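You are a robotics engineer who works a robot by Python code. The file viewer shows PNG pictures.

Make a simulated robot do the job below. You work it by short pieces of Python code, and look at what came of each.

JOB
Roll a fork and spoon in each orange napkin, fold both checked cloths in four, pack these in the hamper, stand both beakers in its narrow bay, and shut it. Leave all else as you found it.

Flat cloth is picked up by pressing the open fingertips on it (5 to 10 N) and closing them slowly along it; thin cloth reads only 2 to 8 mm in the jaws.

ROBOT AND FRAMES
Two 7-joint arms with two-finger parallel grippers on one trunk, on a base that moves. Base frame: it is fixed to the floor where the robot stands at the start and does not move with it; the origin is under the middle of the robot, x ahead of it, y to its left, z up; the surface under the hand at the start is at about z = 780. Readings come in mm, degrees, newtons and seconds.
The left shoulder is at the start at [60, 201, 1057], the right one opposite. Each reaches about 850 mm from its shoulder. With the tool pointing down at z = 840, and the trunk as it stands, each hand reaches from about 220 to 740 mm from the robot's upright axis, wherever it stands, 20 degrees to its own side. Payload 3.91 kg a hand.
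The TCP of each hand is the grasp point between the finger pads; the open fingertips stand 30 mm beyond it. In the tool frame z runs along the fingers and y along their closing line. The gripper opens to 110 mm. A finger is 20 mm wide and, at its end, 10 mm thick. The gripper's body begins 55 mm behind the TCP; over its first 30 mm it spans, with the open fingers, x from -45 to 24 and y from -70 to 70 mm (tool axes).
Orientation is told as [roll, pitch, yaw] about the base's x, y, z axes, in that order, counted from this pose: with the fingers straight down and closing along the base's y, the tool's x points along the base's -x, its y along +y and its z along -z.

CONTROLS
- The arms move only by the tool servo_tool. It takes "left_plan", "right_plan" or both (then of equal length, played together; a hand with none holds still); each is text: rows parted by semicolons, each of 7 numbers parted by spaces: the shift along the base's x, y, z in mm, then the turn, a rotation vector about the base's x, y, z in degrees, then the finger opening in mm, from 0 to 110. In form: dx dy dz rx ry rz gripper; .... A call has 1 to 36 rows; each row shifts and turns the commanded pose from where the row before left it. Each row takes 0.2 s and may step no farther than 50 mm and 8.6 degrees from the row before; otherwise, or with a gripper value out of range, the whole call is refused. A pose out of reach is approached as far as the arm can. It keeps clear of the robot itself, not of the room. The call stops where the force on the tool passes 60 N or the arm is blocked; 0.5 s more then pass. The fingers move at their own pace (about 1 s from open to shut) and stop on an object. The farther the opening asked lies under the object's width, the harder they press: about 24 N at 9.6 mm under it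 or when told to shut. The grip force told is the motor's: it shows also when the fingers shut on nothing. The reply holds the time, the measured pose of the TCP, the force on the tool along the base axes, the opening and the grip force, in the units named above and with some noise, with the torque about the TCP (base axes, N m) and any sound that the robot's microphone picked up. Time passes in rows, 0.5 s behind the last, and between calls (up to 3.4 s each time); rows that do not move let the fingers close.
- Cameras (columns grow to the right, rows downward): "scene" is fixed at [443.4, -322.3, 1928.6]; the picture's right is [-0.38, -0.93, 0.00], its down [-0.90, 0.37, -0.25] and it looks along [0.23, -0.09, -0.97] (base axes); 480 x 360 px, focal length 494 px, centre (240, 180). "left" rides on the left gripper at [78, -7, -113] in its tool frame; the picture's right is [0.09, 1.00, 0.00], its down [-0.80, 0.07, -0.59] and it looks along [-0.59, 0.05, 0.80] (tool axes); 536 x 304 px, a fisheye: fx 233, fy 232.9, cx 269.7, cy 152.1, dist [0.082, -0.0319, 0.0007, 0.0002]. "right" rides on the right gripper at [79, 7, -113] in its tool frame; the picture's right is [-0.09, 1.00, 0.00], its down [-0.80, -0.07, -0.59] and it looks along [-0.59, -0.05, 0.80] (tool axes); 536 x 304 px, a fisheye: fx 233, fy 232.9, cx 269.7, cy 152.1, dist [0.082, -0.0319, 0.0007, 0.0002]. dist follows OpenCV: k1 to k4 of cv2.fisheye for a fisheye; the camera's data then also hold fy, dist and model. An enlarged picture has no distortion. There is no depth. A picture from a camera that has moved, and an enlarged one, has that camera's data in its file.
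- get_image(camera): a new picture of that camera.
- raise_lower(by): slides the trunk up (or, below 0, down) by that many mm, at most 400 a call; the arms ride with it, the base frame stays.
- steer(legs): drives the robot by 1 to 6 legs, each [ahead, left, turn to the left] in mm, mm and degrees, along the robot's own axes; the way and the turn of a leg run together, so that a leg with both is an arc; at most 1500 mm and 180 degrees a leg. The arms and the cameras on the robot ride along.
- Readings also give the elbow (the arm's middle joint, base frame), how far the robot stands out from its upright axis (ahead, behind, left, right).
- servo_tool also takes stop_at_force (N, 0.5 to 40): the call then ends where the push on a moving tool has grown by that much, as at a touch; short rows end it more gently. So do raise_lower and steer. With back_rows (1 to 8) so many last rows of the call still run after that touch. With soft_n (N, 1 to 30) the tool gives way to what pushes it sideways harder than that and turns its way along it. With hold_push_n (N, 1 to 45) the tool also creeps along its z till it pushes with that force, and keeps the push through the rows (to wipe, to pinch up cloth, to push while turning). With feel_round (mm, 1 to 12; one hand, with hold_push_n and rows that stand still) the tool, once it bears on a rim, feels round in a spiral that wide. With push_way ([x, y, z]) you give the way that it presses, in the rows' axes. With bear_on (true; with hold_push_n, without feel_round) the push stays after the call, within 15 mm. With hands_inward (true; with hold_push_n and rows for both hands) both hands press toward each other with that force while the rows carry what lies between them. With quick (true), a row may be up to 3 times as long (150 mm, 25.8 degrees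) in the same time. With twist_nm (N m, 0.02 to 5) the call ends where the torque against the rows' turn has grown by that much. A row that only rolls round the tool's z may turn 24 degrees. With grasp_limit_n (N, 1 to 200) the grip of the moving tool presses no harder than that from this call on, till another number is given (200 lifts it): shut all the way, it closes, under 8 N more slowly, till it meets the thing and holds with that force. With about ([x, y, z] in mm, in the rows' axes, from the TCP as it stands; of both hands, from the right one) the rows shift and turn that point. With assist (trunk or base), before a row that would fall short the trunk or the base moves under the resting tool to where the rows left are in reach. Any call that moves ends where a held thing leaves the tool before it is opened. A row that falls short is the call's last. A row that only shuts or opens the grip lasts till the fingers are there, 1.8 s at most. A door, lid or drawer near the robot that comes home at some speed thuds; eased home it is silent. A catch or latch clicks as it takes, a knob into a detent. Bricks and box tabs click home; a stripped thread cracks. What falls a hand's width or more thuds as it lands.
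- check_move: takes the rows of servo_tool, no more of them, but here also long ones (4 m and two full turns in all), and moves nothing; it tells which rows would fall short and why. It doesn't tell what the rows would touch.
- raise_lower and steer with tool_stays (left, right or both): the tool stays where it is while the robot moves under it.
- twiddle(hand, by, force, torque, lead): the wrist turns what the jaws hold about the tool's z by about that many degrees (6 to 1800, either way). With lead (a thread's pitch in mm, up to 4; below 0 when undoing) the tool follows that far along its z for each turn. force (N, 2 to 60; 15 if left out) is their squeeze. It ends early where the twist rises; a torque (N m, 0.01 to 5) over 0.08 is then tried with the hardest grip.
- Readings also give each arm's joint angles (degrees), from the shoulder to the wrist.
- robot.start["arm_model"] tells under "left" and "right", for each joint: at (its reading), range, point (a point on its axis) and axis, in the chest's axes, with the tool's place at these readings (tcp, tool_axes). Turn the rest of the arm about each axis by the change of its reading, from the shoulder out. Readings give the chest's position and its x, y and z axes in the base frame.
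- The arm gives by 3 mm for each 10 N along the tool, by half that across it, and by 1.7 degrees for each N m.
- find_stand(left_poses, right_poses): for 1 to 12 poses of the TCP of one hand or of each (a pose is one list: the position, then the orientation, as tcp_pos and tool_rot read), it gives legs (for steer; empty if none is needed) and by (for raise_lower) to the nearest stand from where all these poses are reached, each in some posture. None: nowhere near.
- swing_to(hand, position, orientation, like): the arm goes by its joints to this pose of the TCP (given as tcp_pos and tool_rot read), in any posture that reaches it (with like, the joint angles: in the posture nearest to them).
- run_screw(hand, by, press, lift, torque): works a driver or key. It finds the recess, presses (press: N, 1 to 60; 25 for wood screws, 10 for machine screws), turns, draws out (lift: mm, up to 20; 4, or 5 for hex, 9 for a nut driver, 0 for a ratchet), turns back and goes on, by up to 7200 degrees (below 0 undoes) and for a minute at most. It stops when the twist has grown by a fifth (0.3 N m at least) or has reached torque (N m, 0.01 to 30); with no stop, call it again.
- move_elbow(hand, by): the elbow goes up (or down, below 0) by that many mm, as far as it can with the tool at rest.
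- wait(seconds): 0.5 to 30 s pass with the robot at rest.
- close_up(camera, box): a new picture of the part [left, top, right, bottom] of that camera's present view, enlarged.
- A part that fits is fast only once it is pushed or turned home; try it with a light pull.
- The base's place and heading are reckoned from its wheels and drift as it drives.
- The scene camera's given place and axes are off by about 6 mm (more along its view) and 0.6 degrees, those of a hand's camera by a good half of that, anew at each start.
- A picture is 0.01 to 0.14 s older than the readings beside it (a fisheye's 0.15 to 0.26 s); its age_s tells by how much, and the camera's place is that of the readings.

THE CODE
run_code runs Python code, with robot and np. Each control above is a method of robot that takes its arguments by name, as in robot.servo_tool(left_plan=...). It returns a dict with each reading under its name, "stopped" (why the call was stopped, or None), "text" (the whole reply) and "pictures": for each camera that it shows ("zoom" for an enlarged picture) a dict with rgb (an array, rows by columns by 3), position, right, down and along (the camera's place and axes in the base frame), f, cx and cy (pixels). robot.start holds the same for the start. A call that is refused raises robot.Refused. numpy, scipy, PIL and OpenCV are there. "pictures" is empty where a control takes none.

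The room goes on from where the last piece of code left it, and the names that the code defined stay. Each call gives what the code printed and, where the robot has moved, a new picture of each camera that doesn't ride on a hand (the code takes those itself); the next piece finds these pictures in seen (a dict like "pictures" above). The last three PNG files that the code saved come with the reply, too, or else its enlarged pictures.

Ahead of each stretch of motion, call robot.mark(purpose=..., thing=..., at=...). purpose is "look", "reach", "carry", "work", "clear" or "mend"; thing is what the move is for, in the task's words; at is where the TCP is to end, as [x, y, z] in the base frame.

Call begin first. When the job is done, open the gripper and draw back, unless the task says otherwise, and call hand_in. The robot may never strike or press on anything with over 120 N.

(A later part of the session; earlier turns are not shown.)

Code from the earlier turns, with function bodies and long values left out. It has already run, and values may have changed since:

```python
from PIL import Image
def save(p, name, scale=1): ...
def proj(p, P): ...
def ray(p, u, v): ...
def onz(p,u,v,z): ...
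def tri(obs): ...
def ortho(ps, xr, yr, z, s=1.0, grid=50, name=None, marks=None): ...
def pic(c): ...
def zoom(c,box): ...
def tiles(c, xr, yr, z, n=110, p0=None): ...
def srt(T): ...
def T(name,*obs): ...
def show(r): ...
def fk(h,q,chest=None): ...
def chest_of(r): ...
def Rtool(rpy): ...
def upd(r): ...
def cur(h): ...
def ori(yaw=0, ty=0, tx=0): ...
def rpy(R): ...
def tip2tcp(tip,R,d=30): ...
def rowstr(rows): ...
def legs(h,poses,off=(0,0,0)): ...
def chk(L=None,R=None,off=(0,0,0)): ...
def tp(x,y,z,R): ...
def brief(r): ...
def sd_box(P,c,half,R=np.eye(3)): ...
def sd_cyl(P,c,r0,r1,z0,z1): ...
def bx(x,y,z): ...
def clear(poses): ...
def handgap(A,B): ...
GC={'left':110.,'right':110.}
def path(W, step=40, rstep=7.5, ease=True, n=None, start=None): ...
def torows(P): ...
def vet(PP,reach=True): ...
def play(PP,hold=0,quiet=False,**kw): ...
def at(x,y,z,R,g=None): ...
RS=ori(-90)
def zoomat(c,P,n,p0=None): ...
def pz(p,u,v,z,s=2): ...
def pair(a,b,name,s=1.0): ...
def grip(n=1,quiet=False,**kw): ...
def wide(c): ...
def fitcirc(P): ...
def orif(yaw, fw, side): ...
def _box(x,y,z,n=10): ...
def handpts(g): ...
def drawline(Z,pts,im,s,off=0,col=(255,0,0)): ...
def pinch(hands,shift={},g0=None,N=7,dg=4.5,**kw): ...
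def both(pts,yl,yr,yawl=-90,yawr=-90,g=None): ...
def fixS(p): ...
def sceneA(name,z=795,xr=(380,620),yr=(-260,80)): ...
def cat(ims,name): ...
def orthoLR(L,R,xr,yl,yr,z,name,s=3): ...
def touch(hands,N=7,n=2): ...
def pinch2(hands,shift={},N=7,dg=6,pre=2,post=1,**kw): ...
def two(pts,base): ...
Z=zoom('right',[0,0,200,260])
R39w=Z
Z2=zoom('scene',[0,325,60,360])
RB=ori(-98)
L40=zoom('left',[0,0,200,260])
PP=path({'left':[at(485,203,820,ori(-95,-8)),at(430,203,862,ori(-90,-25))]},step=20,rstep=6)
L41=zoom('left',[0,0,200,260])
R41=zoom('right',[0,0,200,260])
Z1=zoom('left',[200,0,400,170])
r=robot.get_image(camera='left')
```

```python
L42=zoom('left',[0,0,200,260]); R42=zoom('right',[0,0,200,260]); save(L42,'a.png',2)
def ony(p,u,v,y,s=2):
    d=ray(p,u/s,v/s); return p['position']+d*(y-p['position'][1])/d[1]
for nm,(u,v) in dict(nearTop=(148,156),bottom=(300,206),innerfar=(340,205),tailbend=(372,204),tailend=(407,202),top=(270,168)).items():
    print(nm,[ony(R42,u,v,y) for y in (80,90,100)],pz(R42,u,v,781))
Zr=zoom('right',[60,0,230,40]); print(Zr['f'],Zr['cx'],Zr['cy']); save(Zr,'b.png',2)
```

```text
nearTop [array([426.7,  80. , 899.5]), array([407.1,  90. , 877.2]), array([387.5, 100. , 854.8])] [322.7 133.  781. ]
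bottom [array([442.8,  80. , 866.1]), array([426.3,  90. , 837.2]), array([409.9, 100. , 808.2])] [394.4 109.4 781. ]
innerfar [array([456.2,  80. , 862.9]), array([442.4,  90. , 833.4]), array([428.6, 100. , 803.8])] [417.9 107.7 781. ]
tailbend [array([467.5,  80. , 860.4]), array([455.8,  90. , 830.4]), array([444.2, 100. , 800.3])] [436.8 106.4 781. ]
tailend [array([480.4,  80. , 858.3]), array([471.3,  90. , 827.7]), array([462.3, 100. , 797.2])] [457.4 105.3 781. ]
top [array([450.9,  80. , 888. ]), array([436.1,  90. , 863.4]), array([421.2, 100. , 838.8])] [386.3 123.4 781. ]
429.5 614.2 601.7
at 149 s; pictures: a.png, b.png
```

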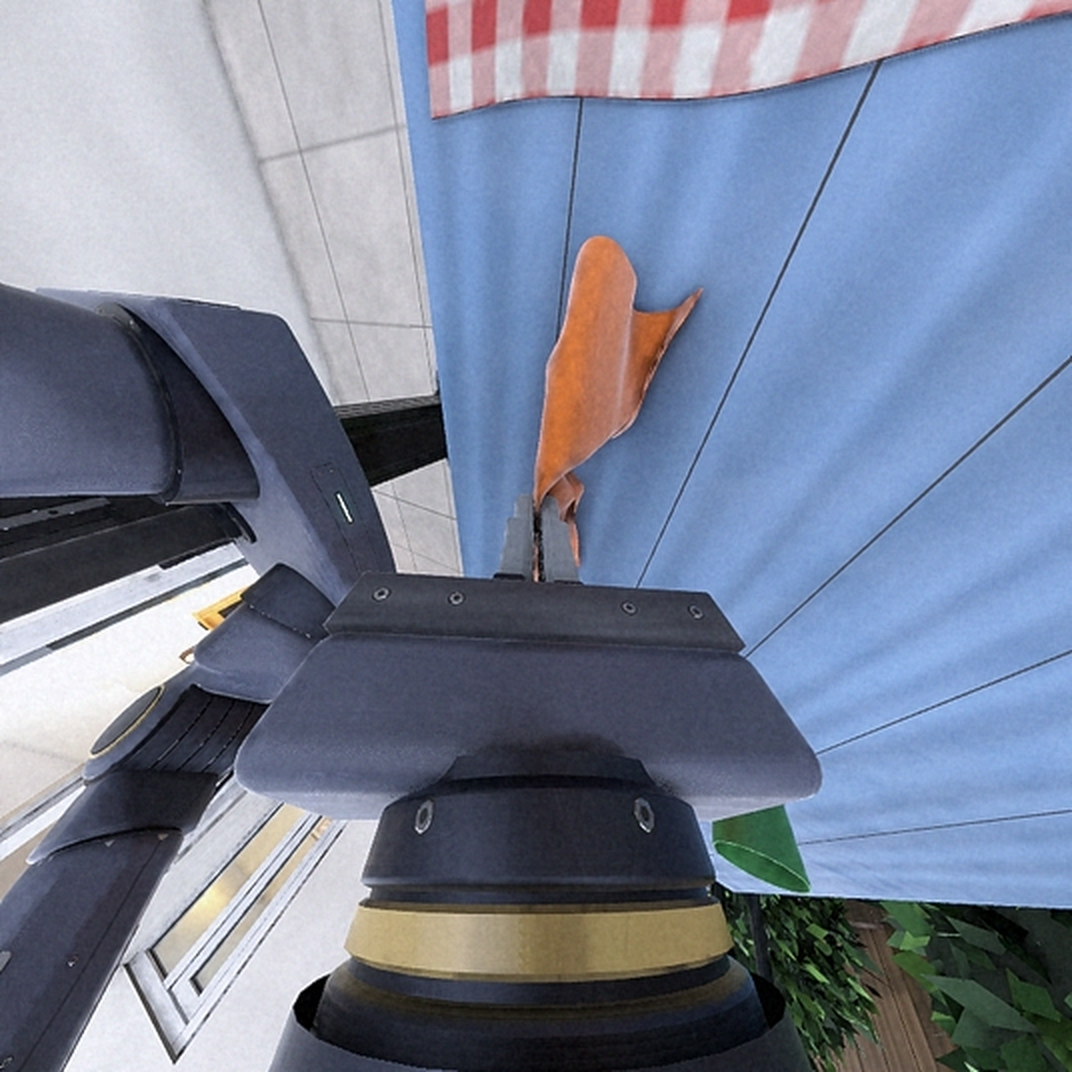

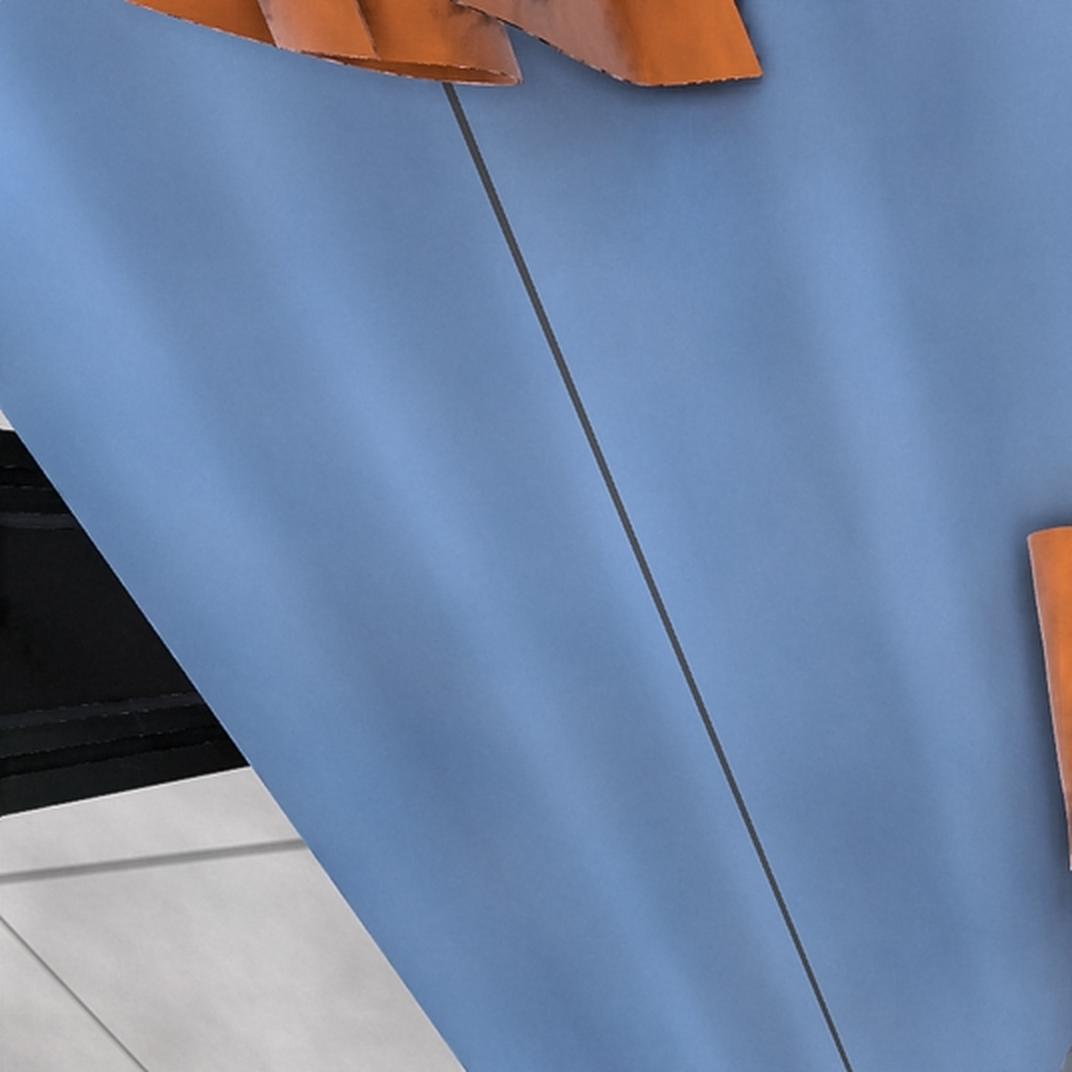

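```python
for nm,(u,v) in dict(corner=(703,288),bend=(636,311),top=(600,236),edge2=(655,375),edge3=(612,438)).items():
    print(nm,[ony(L42,u,v,y) for y in (300,310,320,330)],pz(L42,u,v,781),pz(L42,u,v,820))
print(L42['position'])
for nm,(u,v) in dict(corner=(378*2,64*2),near=(254*2,88*2)).items(): print(nm,pz(L40,u,v,795))
```

```text
corner [array([484.9, 300. , 889.6]), array([484.9, 310. , 831.6]), array([484.8, 320. , 773.6]), array([484.7, 330. , 715.7])] [484.8 318.7 781. ] [484.8 312.  820. ]
bend [array([462. , 300. , 846.3]), array([449.2, 310. , 764.2]), array([436.3, 320. , 682.1]), array([423.5, 330. , 600. ])] [451.8 308.  781. ] [457.9 303.2 820. ]
top [array([465.1, 300. , 927.3]), array([454. , 310. , 890.3]), array([443. , 320. , 853.3]), array([431.9, 330. , 816.2])] [421.3 339.5 781. ] [433. 329. 820.]
edge2 [array([ 523.1,  300. , 1727.3]), array([ 544.2,  310. , 2134.7]), array([ 565.3,  320. , 2542. ]), array([ 586.4,  330. , 2949.4])] [474.1 276.8 781. ] [476.1 277.7 820. ]
edge3 [array([ 495.4,  300. , 1072. ]), array([ 501.1,  310. , 1115.4]), array([ 506.8,  320. , 1158.8]), array([ 512.6,  330. , 1202.1])] [457.  232.9 781. ] [462.2 241.9 820. ]
[485.1 282.  994. ]
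corner [568. 334. 795.]
near [491.1 328.7 795. ]
at 149 s; pictures: none, as the robot has not moved
```

```python
PP=path({'left':[at(440,203,842,ori(-90,-30)),at(475,203,826,ori(-90,-28)),at(515,203,814,ori(-90,-15)),at(535,203,803,RS)]},step=14,rstep=6); vet(PP)
r=play(PP)
L43=zoom('left',[0,0,200,260]); R43=zoom('right',[0,0,200,260]); pair(L43,R43,'a.png',1.4)
```

```text
left 11 rows; clearance {}
hand gap 95
every row is in reach
t=151.2 stop=None base=[9.2, 57.0, -0.1] chest=[12.8, 59.8, 1057.9]
 L p=[535.5, 202.5, 833.3] rot=[0.0, -0.1, -89.8] F=[-0.8, 0.5, -0.3] T=[-0.09, -0.05, 0.02] w=3.0 g=23.9 elbow=[338.0, 308.0, 1259.0] q=[-5.2, 52.6, 1.1, 88.4, -30.0, 45.1, -61.4]
 R p=[519.4, -49.9, 899.9] rot=[-0.1, 0.0, -89.9] F=[0.0, 0.3, -0.1] T=[-0.04, 0.0, 0.01] w=27.6 g=0.1 elbow=[296.0, -136.0, 1309.0] q=[-22.1, 46.2, -13.4, 90.2, -13.1, 49.4, 111.2]
  >> left joints allow a turn about the tool's z of: [130.0, -290.0]
at 151 s; pictures: scene, a.png
```

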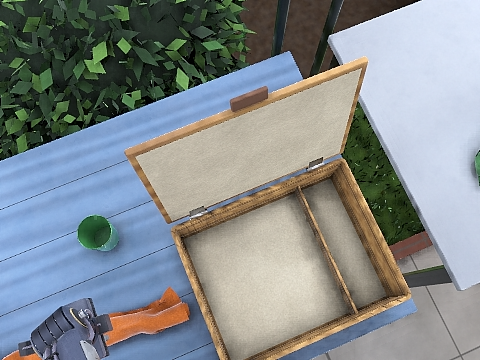

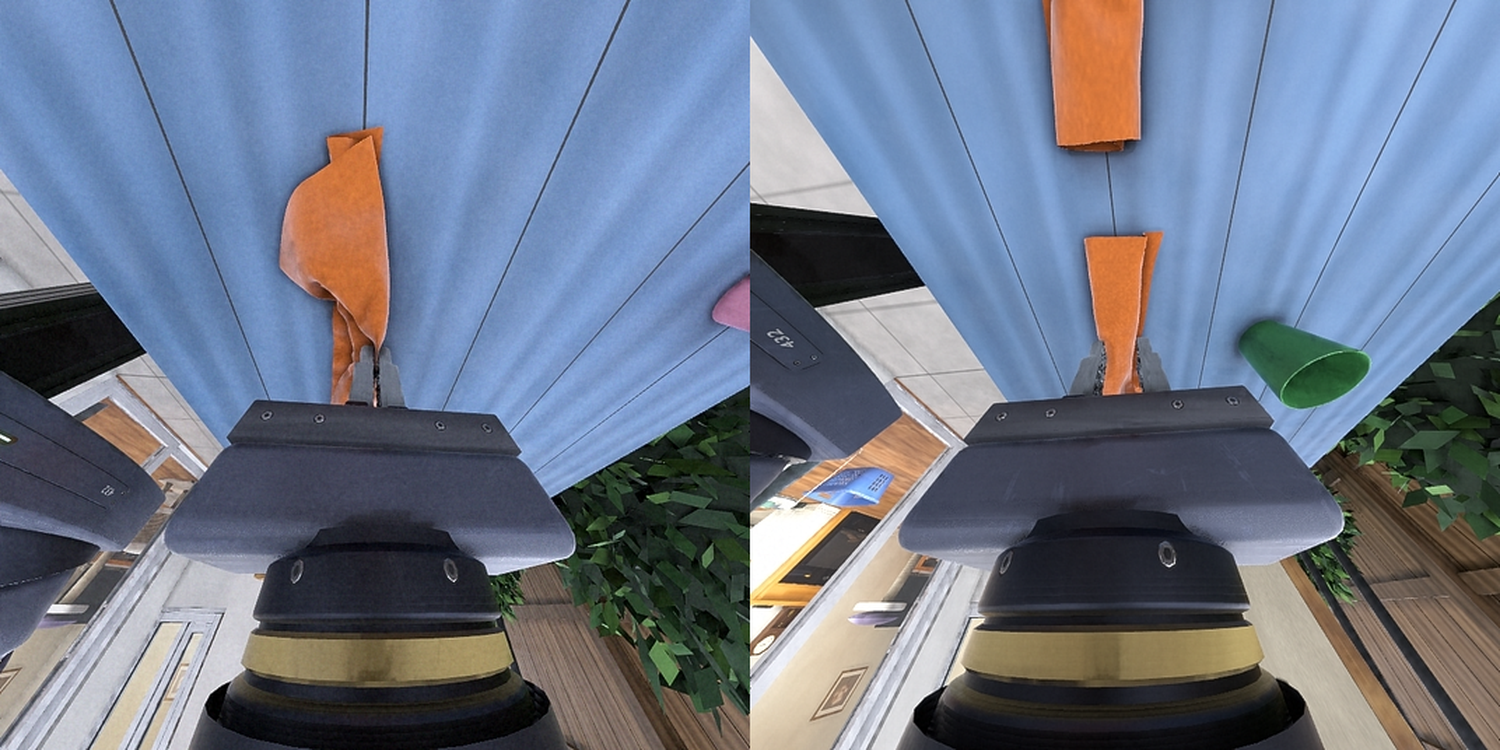

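```python
robot.mark(purpose='clear',thing='left orange napkin',at=[520,215,900])
r=grip(1,left=24,quiet=True)
r=play(path({'left':[at(535,204,835,RS,29),at(520,225,875,RS,29)]},step=28))
L44=zoom('left',[0,0,200,260]); L44z=wide('left'); R44=zoom('right',[0,0,200,260]); pair(L44z,R44,'a.png',1.4)
ortho([L44,L44z],(420,620),(40,380),790,3.5,grid=20,name='b.png')
sceneA('c.png',z=792,xr=(440,600),yr=(-260,160))
```

```text
t=153.2 stop=None base=[9.2, 57.0, -0.1] chest=[12.7, 59.9, 1057.8]
 L p=[519.9, 224.5, 905.0] rot=[0.0, -0.1, -90.3] F=[-0.5, 0.4, -0.1] T=[-0.07, -0.07, 0.0] w=29.1 g=0.1 elbow=[294.0, 331.0, 1302.0] q=[-4.4, 41.5, 3.1, 92.1, -28.1, 52.3, -64.9]
 R p=[519.4, -49.9, 899.9] rot=[-0.1, 0.0, -89.9] F=[-0.2, 0.1, -0.1] T=[-0.01, -0.02, 0.01] w=27.6 g=0.1 elbow=[296.0, -136.0, 1309.0] q=[-22.1, 46.3, -13.4, 90.2, -13.1, 49.5, 111.2]
  >> left joints allow a turn about the tool's z of: [120.0, -300.0]
at 153 s; pictures: scene, a.png, b.png, c.png
```

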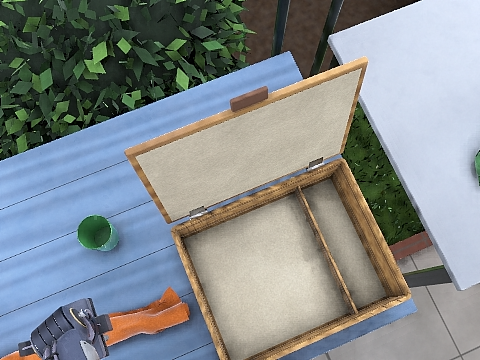

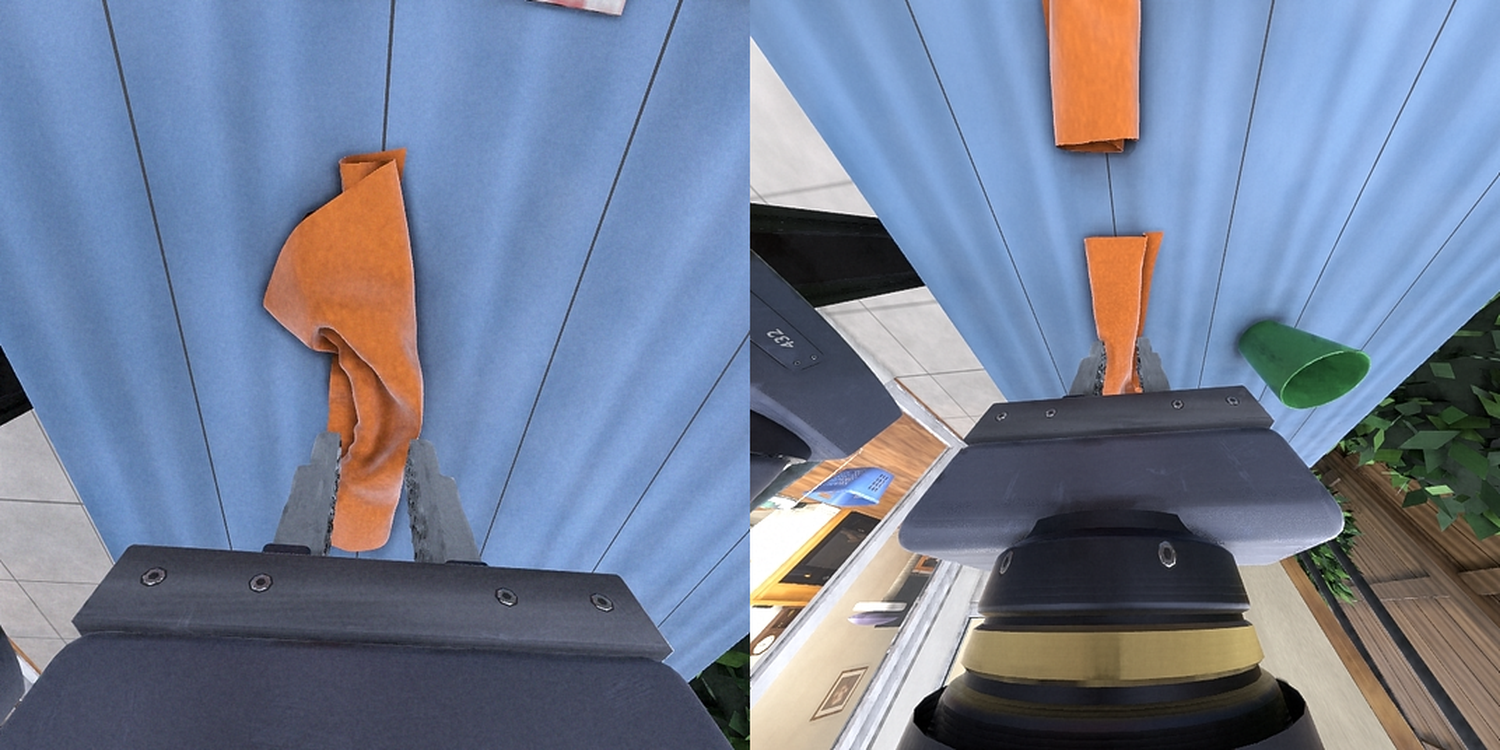

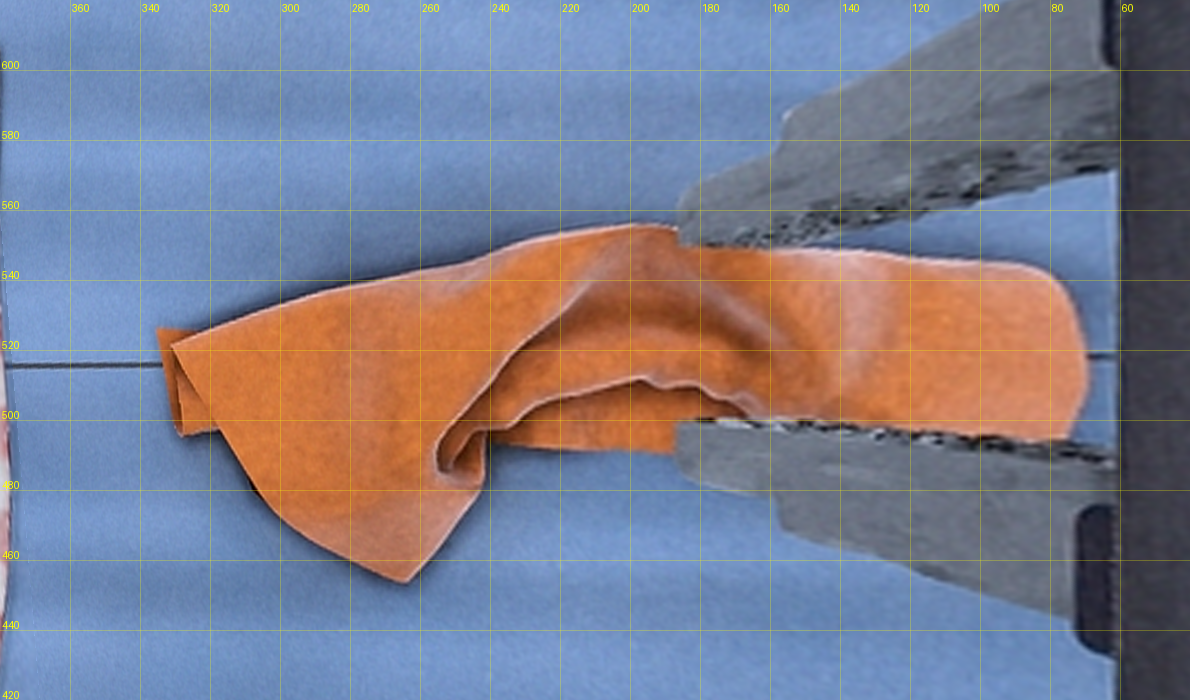

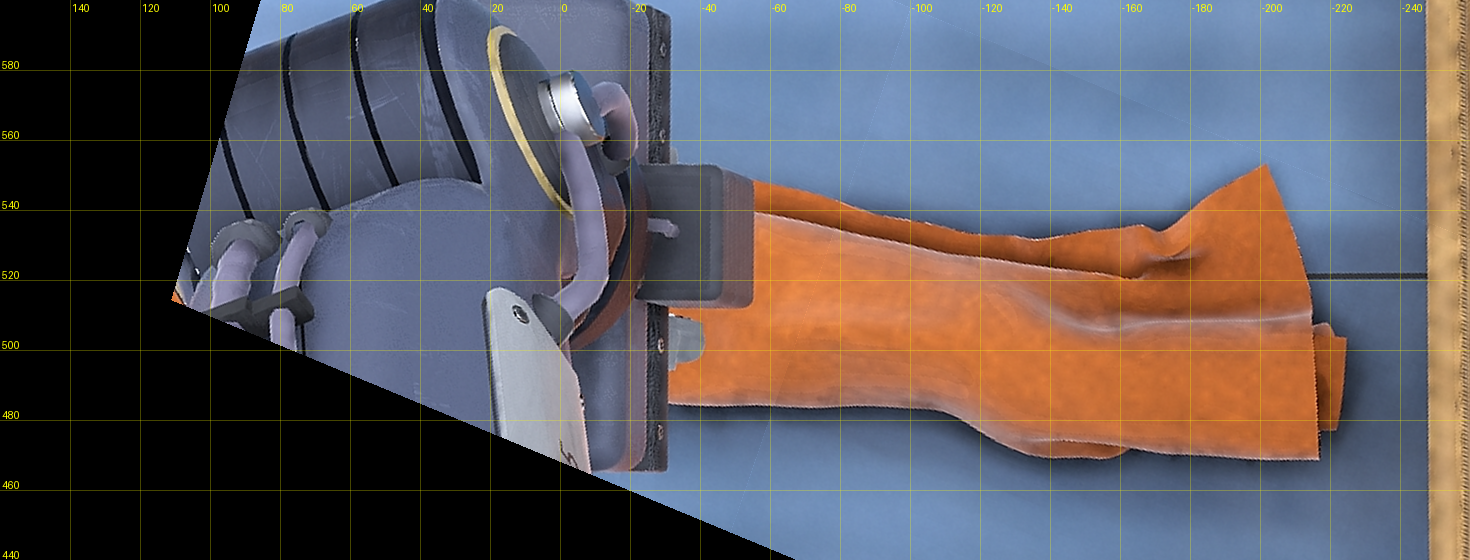

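```python
Z=zoom('left',[190,0,330,140]); save(Z,'a.png',2)
Z=zoom('left',[200,80,330,210]); save(Z,'b.png',2)
```

```text
at 153 s; pictures: a.png, b.png
```

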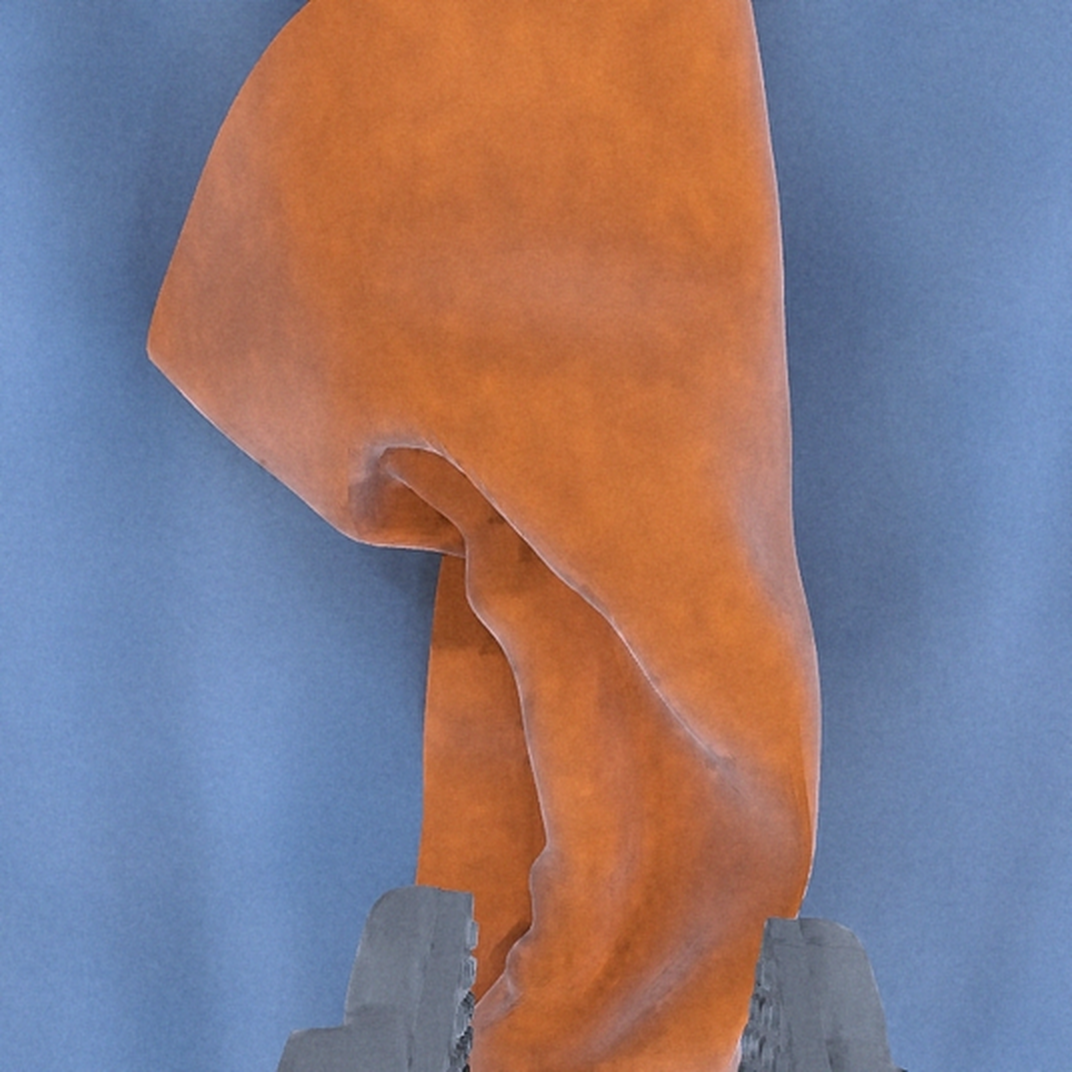

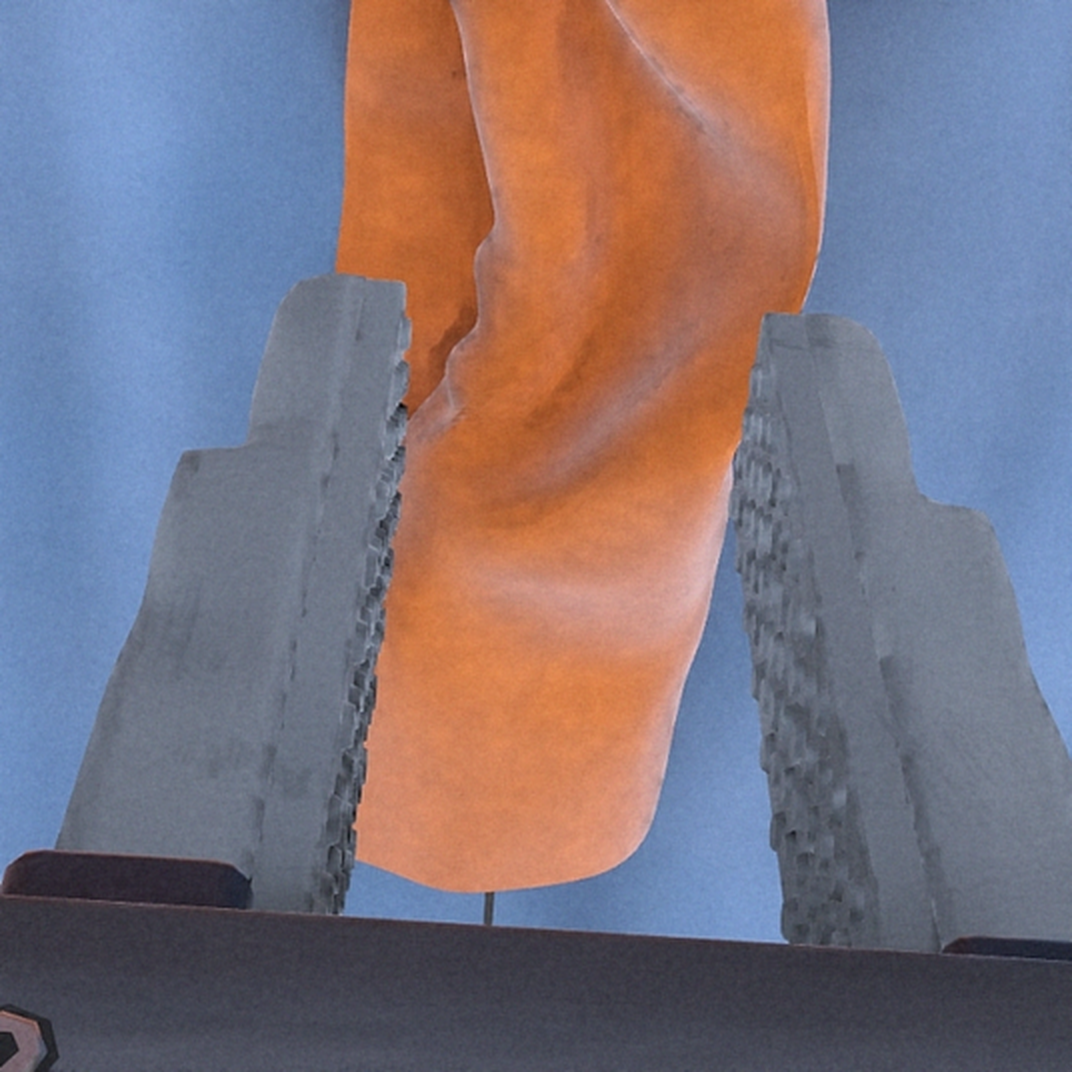

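```python
robot.mark(purpose='look',thing='left orange napkin',at=[505,395,840])
PP=path({'left':[at(510,330,860,ori(-90,0,-18),70),at(505,380,812,ori(-90,0,-38),90)]},step=35,rstep=7); vet(PP)
r=play(PP)
L45=pic('left'); Z=zoomat('left',[500,310,792],110,L45); L45z=Z; save(Z,'a.png',2)
```

```text
left 8 rows; clearance {}
hand gap 121
every row is in reach
t=155.3 stop=None base=[9.2, 57.0, -0.1] chest=[12.6, 60.6, 1057.9]
 L p=[504.9, 399.6, 836.2] rot=[-0.2, -37.7, -90.0] F=[-0.5, 0.2, -0.1] T=[-0.04, -0.08, 0.06] w=88.2 g=0.0 elbow=[259.0, 506.0, 1194.0] q=[44.3, 51.2, 21.3, 76.7, -1.3, 62.9, -118.6]
 R p=[519.3, -49.3, 900.1] rot=[-0.1, 0.0, -89.9] F=[-0.3, 0.1, 0.0] T=[-0.01, -0.03, 0.01] w=27.6 g=0.0 elbow=[296.0, -136.0, 1309.0] q=[-22.0, 46.2, -13.4, 90.2, -13.1, 49.4, 111.2]
  >> left joints allow a turn about the tool's z of: [90.0, -330.0]
at 155 s; pictures: scene, a.png
```

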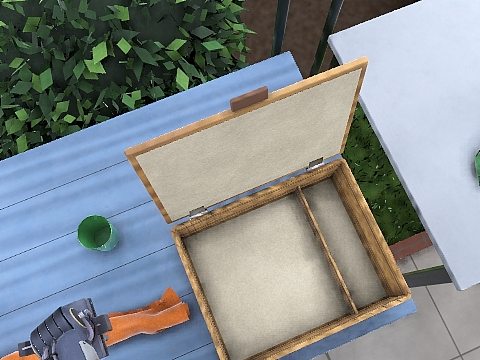

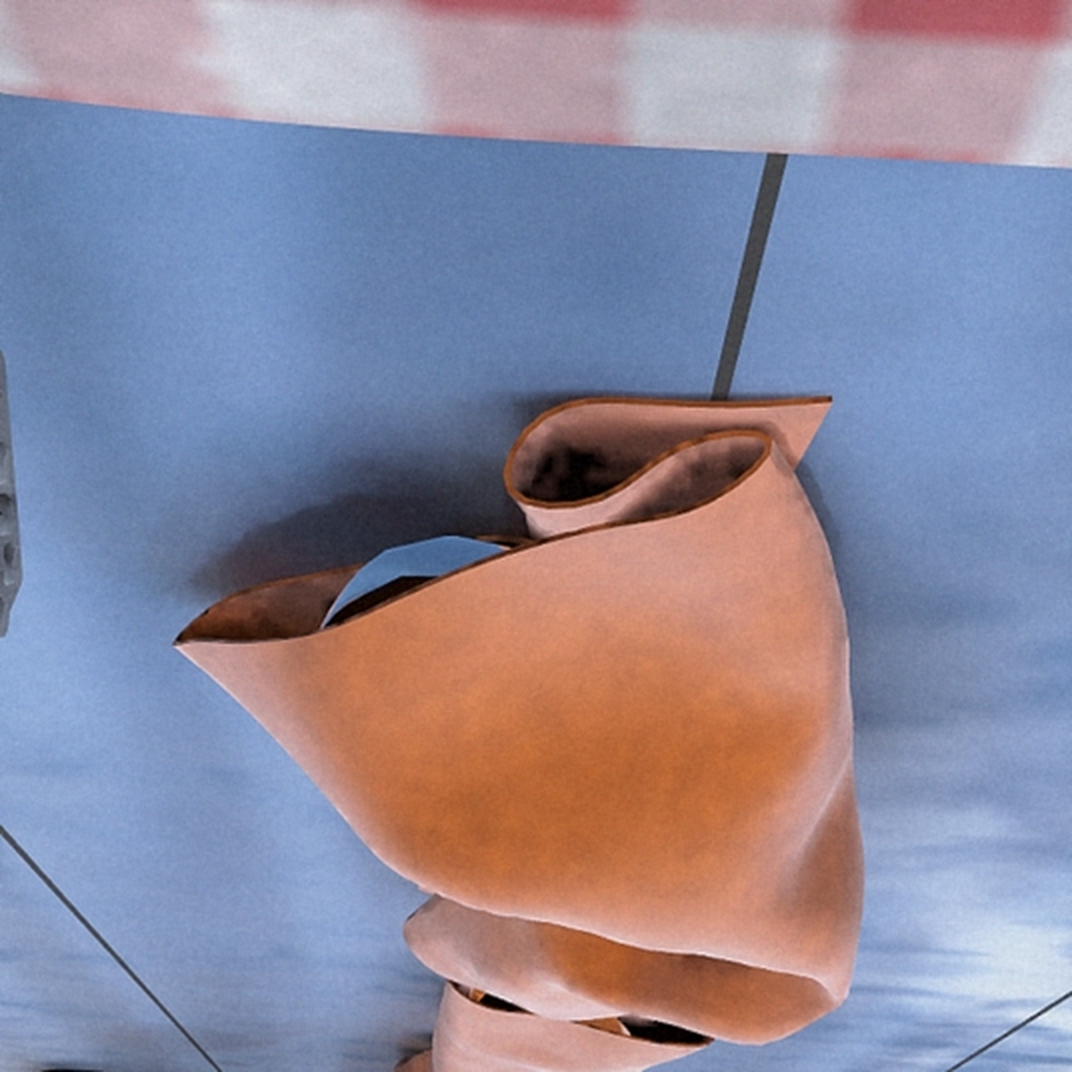

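```python
robot.mark(purpose='mend',thing='left orange napkin',at=[512,215,815])
PP=path({'left':[at(508,350,835,ori(-90,0,-18),60),at(512,326,822,RS,50)],'right':[at(519,30,865,RS,60),at(518,100,832,RS,84)]},step=32,rstep=7); vet(PP)
r=play(PP)
L46,R46=wide('left'),wide('right'); pair(L46,R46,'a.png',1.4)
orthoLR([L46],[R46],(430,600),(210,380),(40,230),788,'b.png',4)
```

```text
left 7 rows; clearance {}
right 7 rows; clearance {}
hand gap 70
every row is in reach
t=157.7 stop=None base=[9.2, 57.0, -0.1] chest=[12.7, 60.6, 1057.8]
 L p=[512.5, 325.7, 851.3] rot=[0.1, -0.4, -90.0] F=[-0.5, 0.6, 0.0] T=[-0.1, -0.08, 0.01] w=50.7 g=0.0 elbow=[297.0, 375.0, 1281.0] q=[7.8, 42.6, -0.4, 94.0, -28.4, 44.0, -77.3]
 R p=[518.2, 98.6, 861.5] rot=[0.0, 0.0, -90.0] F=[0.2, -0.2, -0.2] T=[0.03, 0.03, 0.01] w=84.3 g=0.1 elbow=[318.0, -42.0, 1265.0] q=[-33.6, 61.8, -10.6, 77.8, -10.7, 50.8, 125.2]
  >> left joints allow a turn about the tool's z of: [110.0, -310.0] | right joints allow a turn about the tool's z of: [90.0, -330.0]
at 158 s; pictures: scene, a.png, b.png
```

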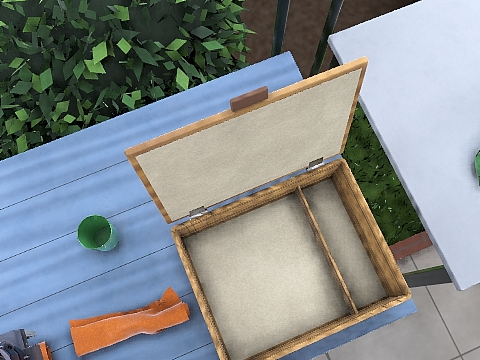

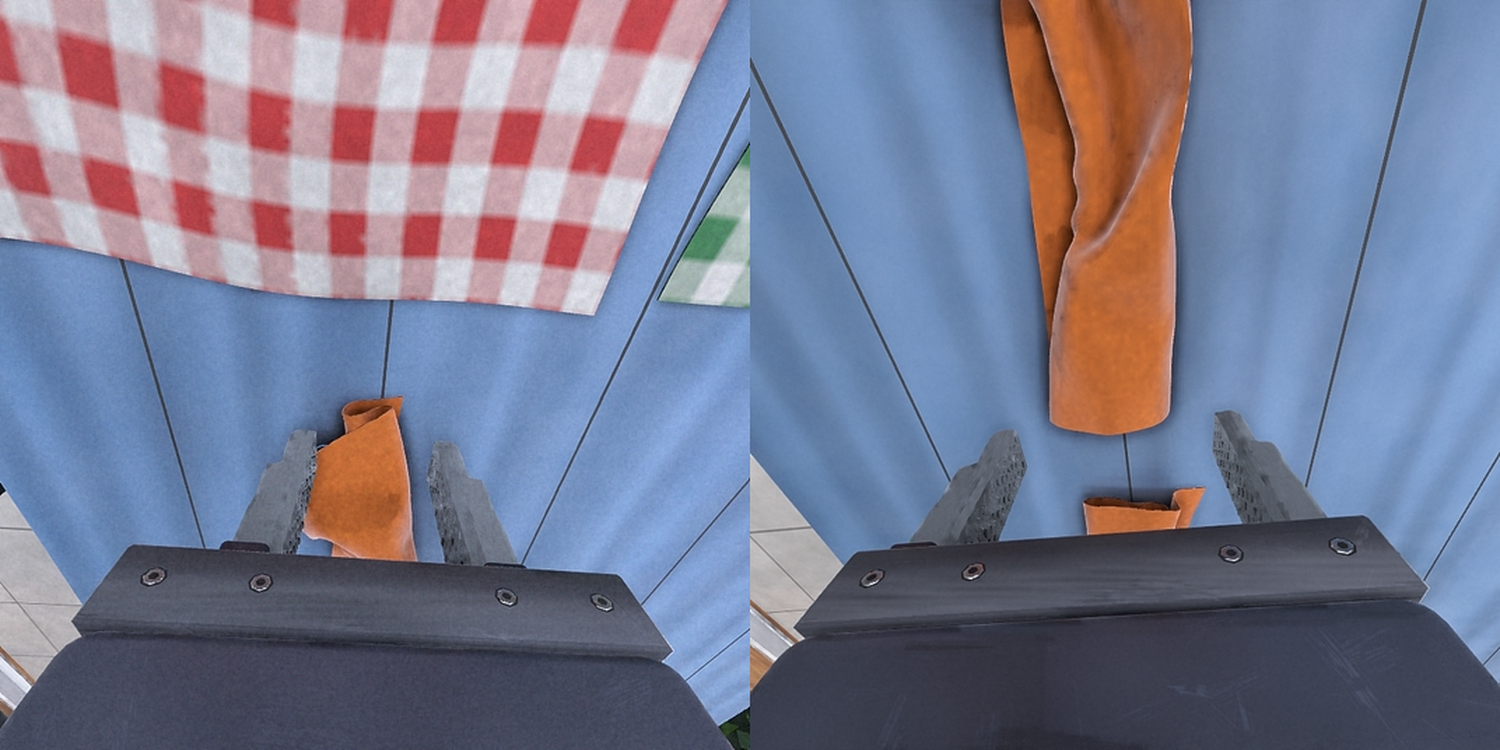

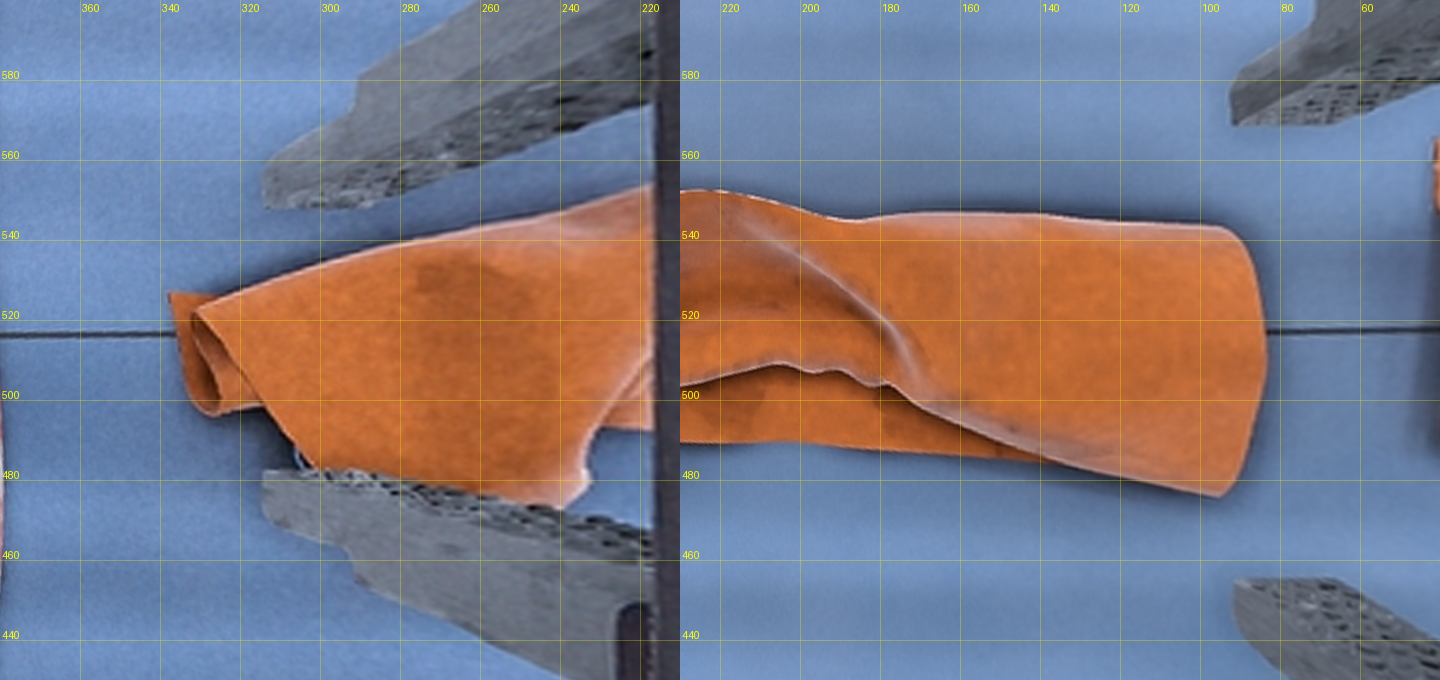

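```python
r=play(path({'left':[at(511,325,782.5,RS,44)],'right':[at(514,102,783.5,RS,82)]},step=22),quiet=True)
r=upd(robot.servo_tool(left_plan=rowstr([[0]*6+[g] for g in (22,0,0)]),right_plan=rowstr([[0]*6+[g] for g in (40,0,0)]))); GC.update(left=0,right=0); brief(r)
L47,R47=wide('left'),wide('right'); pair(L47,R47,'a.png',1.4)
```

```text
t=169.2 stop=None base=[9.2, 57.0, -0.1] chest=[12.7, 60.6, 1057.8]
 L p=[510.9, 324.8, 813.0] rot=[0.1, 0.3, -90.0] F=[-0.2, 2.3, 0.2] T=[-0.06, -0.07, 0.02] w=3.3 g=3.7 elbow=[317.0, 371.0, 1261.0] q=[7.9, 47.4, -2.1, 94.0, -30.3, 39.1, -75.4]
 R p=[513.7, 101.6, 814.1] rot=[0.4, -0.1, -89.9] F=[0.5, -1.8, 1.7] T=[0.0, 0.01, 0.03] w=3.9 g=23.3 elbow=[330.0, -27.0, 1241.0] q=[-33.3, 66.9, -11.4, 78.4, -10.6, 44.7, 125.8]
  >> left joints allow a turn about the tool's z of: [120.0, -310.0] | right joints allow a turn about the tool's z of: [90.0, -330.0]
at 169 s; pictures: scene, a.png
```

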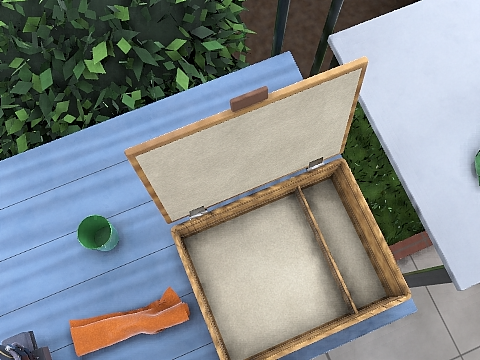

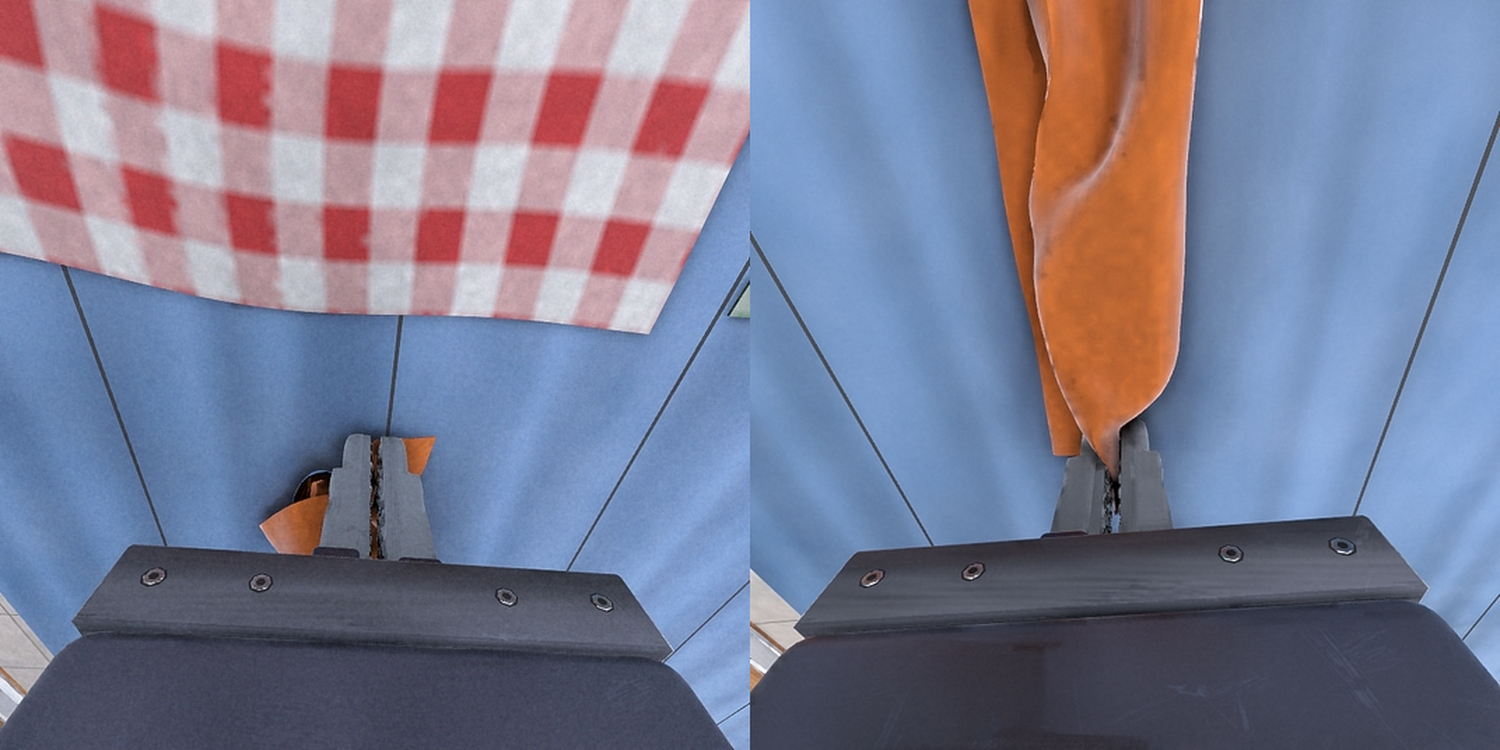

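```python
PP=path({'left':[at(513,324,815,RS),at(505,323,826,RS),at(492,323,812,RS),at(490,323,790,RS)],
         'right':[at(512,102,830,RS),at(490,102,840,RS),at(445,104,812,RS),at(425,106,787,RS)]},step=15); vet(PP)
r=play(PP)
L48,R48=wide('left'),wide('right'); pair(L48,R48,'a.png',1.4)
```

```text
left 12 rows; clearance {}
right 12 rows; clearance {}
hand gap 64
every row is in reach
t=172.1 stop=None base=[9.2, 57.0, -0.1] chest=[12.4, 60.6, 1057.1]
 L p=[490.4, 322.9, 820.8] rot=[-0.1, -0.2, -89.9] F=[-0.8, 0.7, 3.1] T=[-0.07, -0.01, -0.01] w=3.3 g=3.7 elbow=[305.0, 371.0, 1275.0] q=[7.0, 44.3, -3.3, 98.7, -29.4, 37.5, -75.5]
 R p=[425.1, 106.1, 816.6] rot=[-0.2, -0.1, -90.3] F=[-0.1, -0.4, -0.2] T=[0.04, 0.0, 0.02] w=3.9 g=23.9 elbow=[294.0, -18.0, 1278.0] q=[-40.7, 60.8, -11.7, 96.5, -11.0, 35.2, 133.8]
  >> left joints allow a turn about the tool's z of: [120.0, -310.0] | right joints allow a turn about the tool's z of: [90.0, -340.0]
at 172 s; pictures: scene, a.png
```

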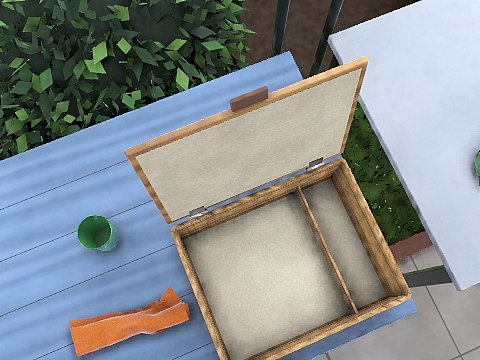

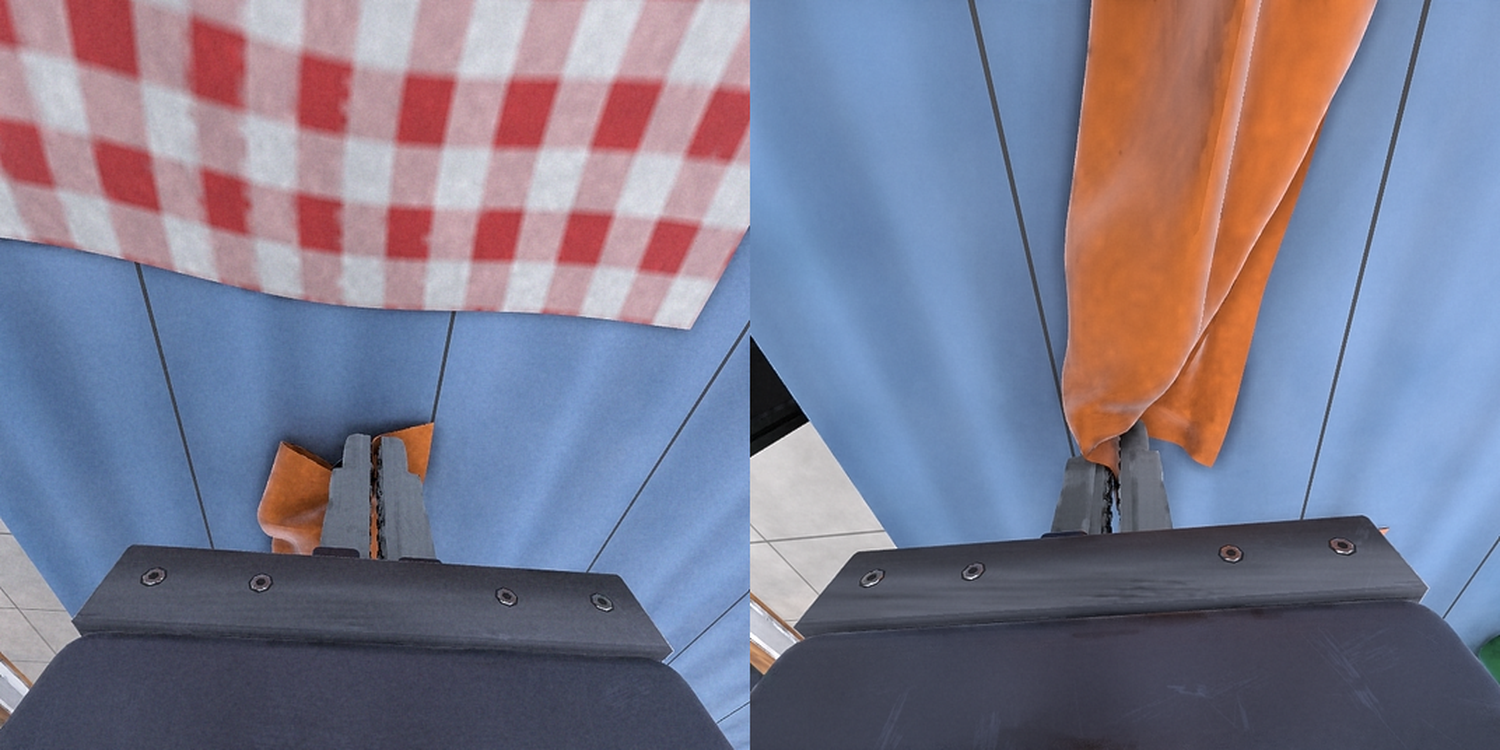

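```python
r=upd(robot.servo_tool(left_plan='2 0 3 0 0 0 20',right_plan='0 0 2 0 0 0 24')); GC.update(left=20,right=24)
PP=path({'left':[at(497,325,820,RS,24),at(515,318,835,RS,29)],'right':[at(428,105,822,RS,26),at(452,112,835,RS,29)]},step=22); r=play(PP)
L49,R49=wide('left'),wide('right'); pair(L49,R49,'a.png',1.4)
orthoLR([L49],[R49],(380,570),(200,380),(50,230),785,'b.png',4)
```

```text
t=174.6 stop=None base=[9.2, 57.0, -0.1] chest=[12.6, 60.6, 1057.1]
 L p=[514.9, 318.6, 865.1] rot=[0.0, 0.1, -89.9] F=[-0.3, 0.3, -0.2] T=[-0.07, -0.06, 0.0] w=30.3 g=0.0 elbow=[293.0, 367.0, 1288.0] q=[5.4, 41.5, -1.2, 93.5, -27.3, 46.1, -76.8]
 R p=[451.9, 111.9, 865.0] rot=[-0.3, 0.0, -89.6] F=[-0.3, -0.4, -0.3] T=[0.06, -0.03, 0.01] w=28.8 g=0.1 elbow=[286.0, -33.0, 1294.0] q=[-40.3, 56.9, -11.3, 90.7, -10.2, 44.7, 130.7]
  >> left joints allow a turn about the tool's z of: [110.0, -300.0] | right joints allow a turn about the tool's z of: [90.0, -340.0]
at 175 s; pictures: scene, a.png, b.png
```

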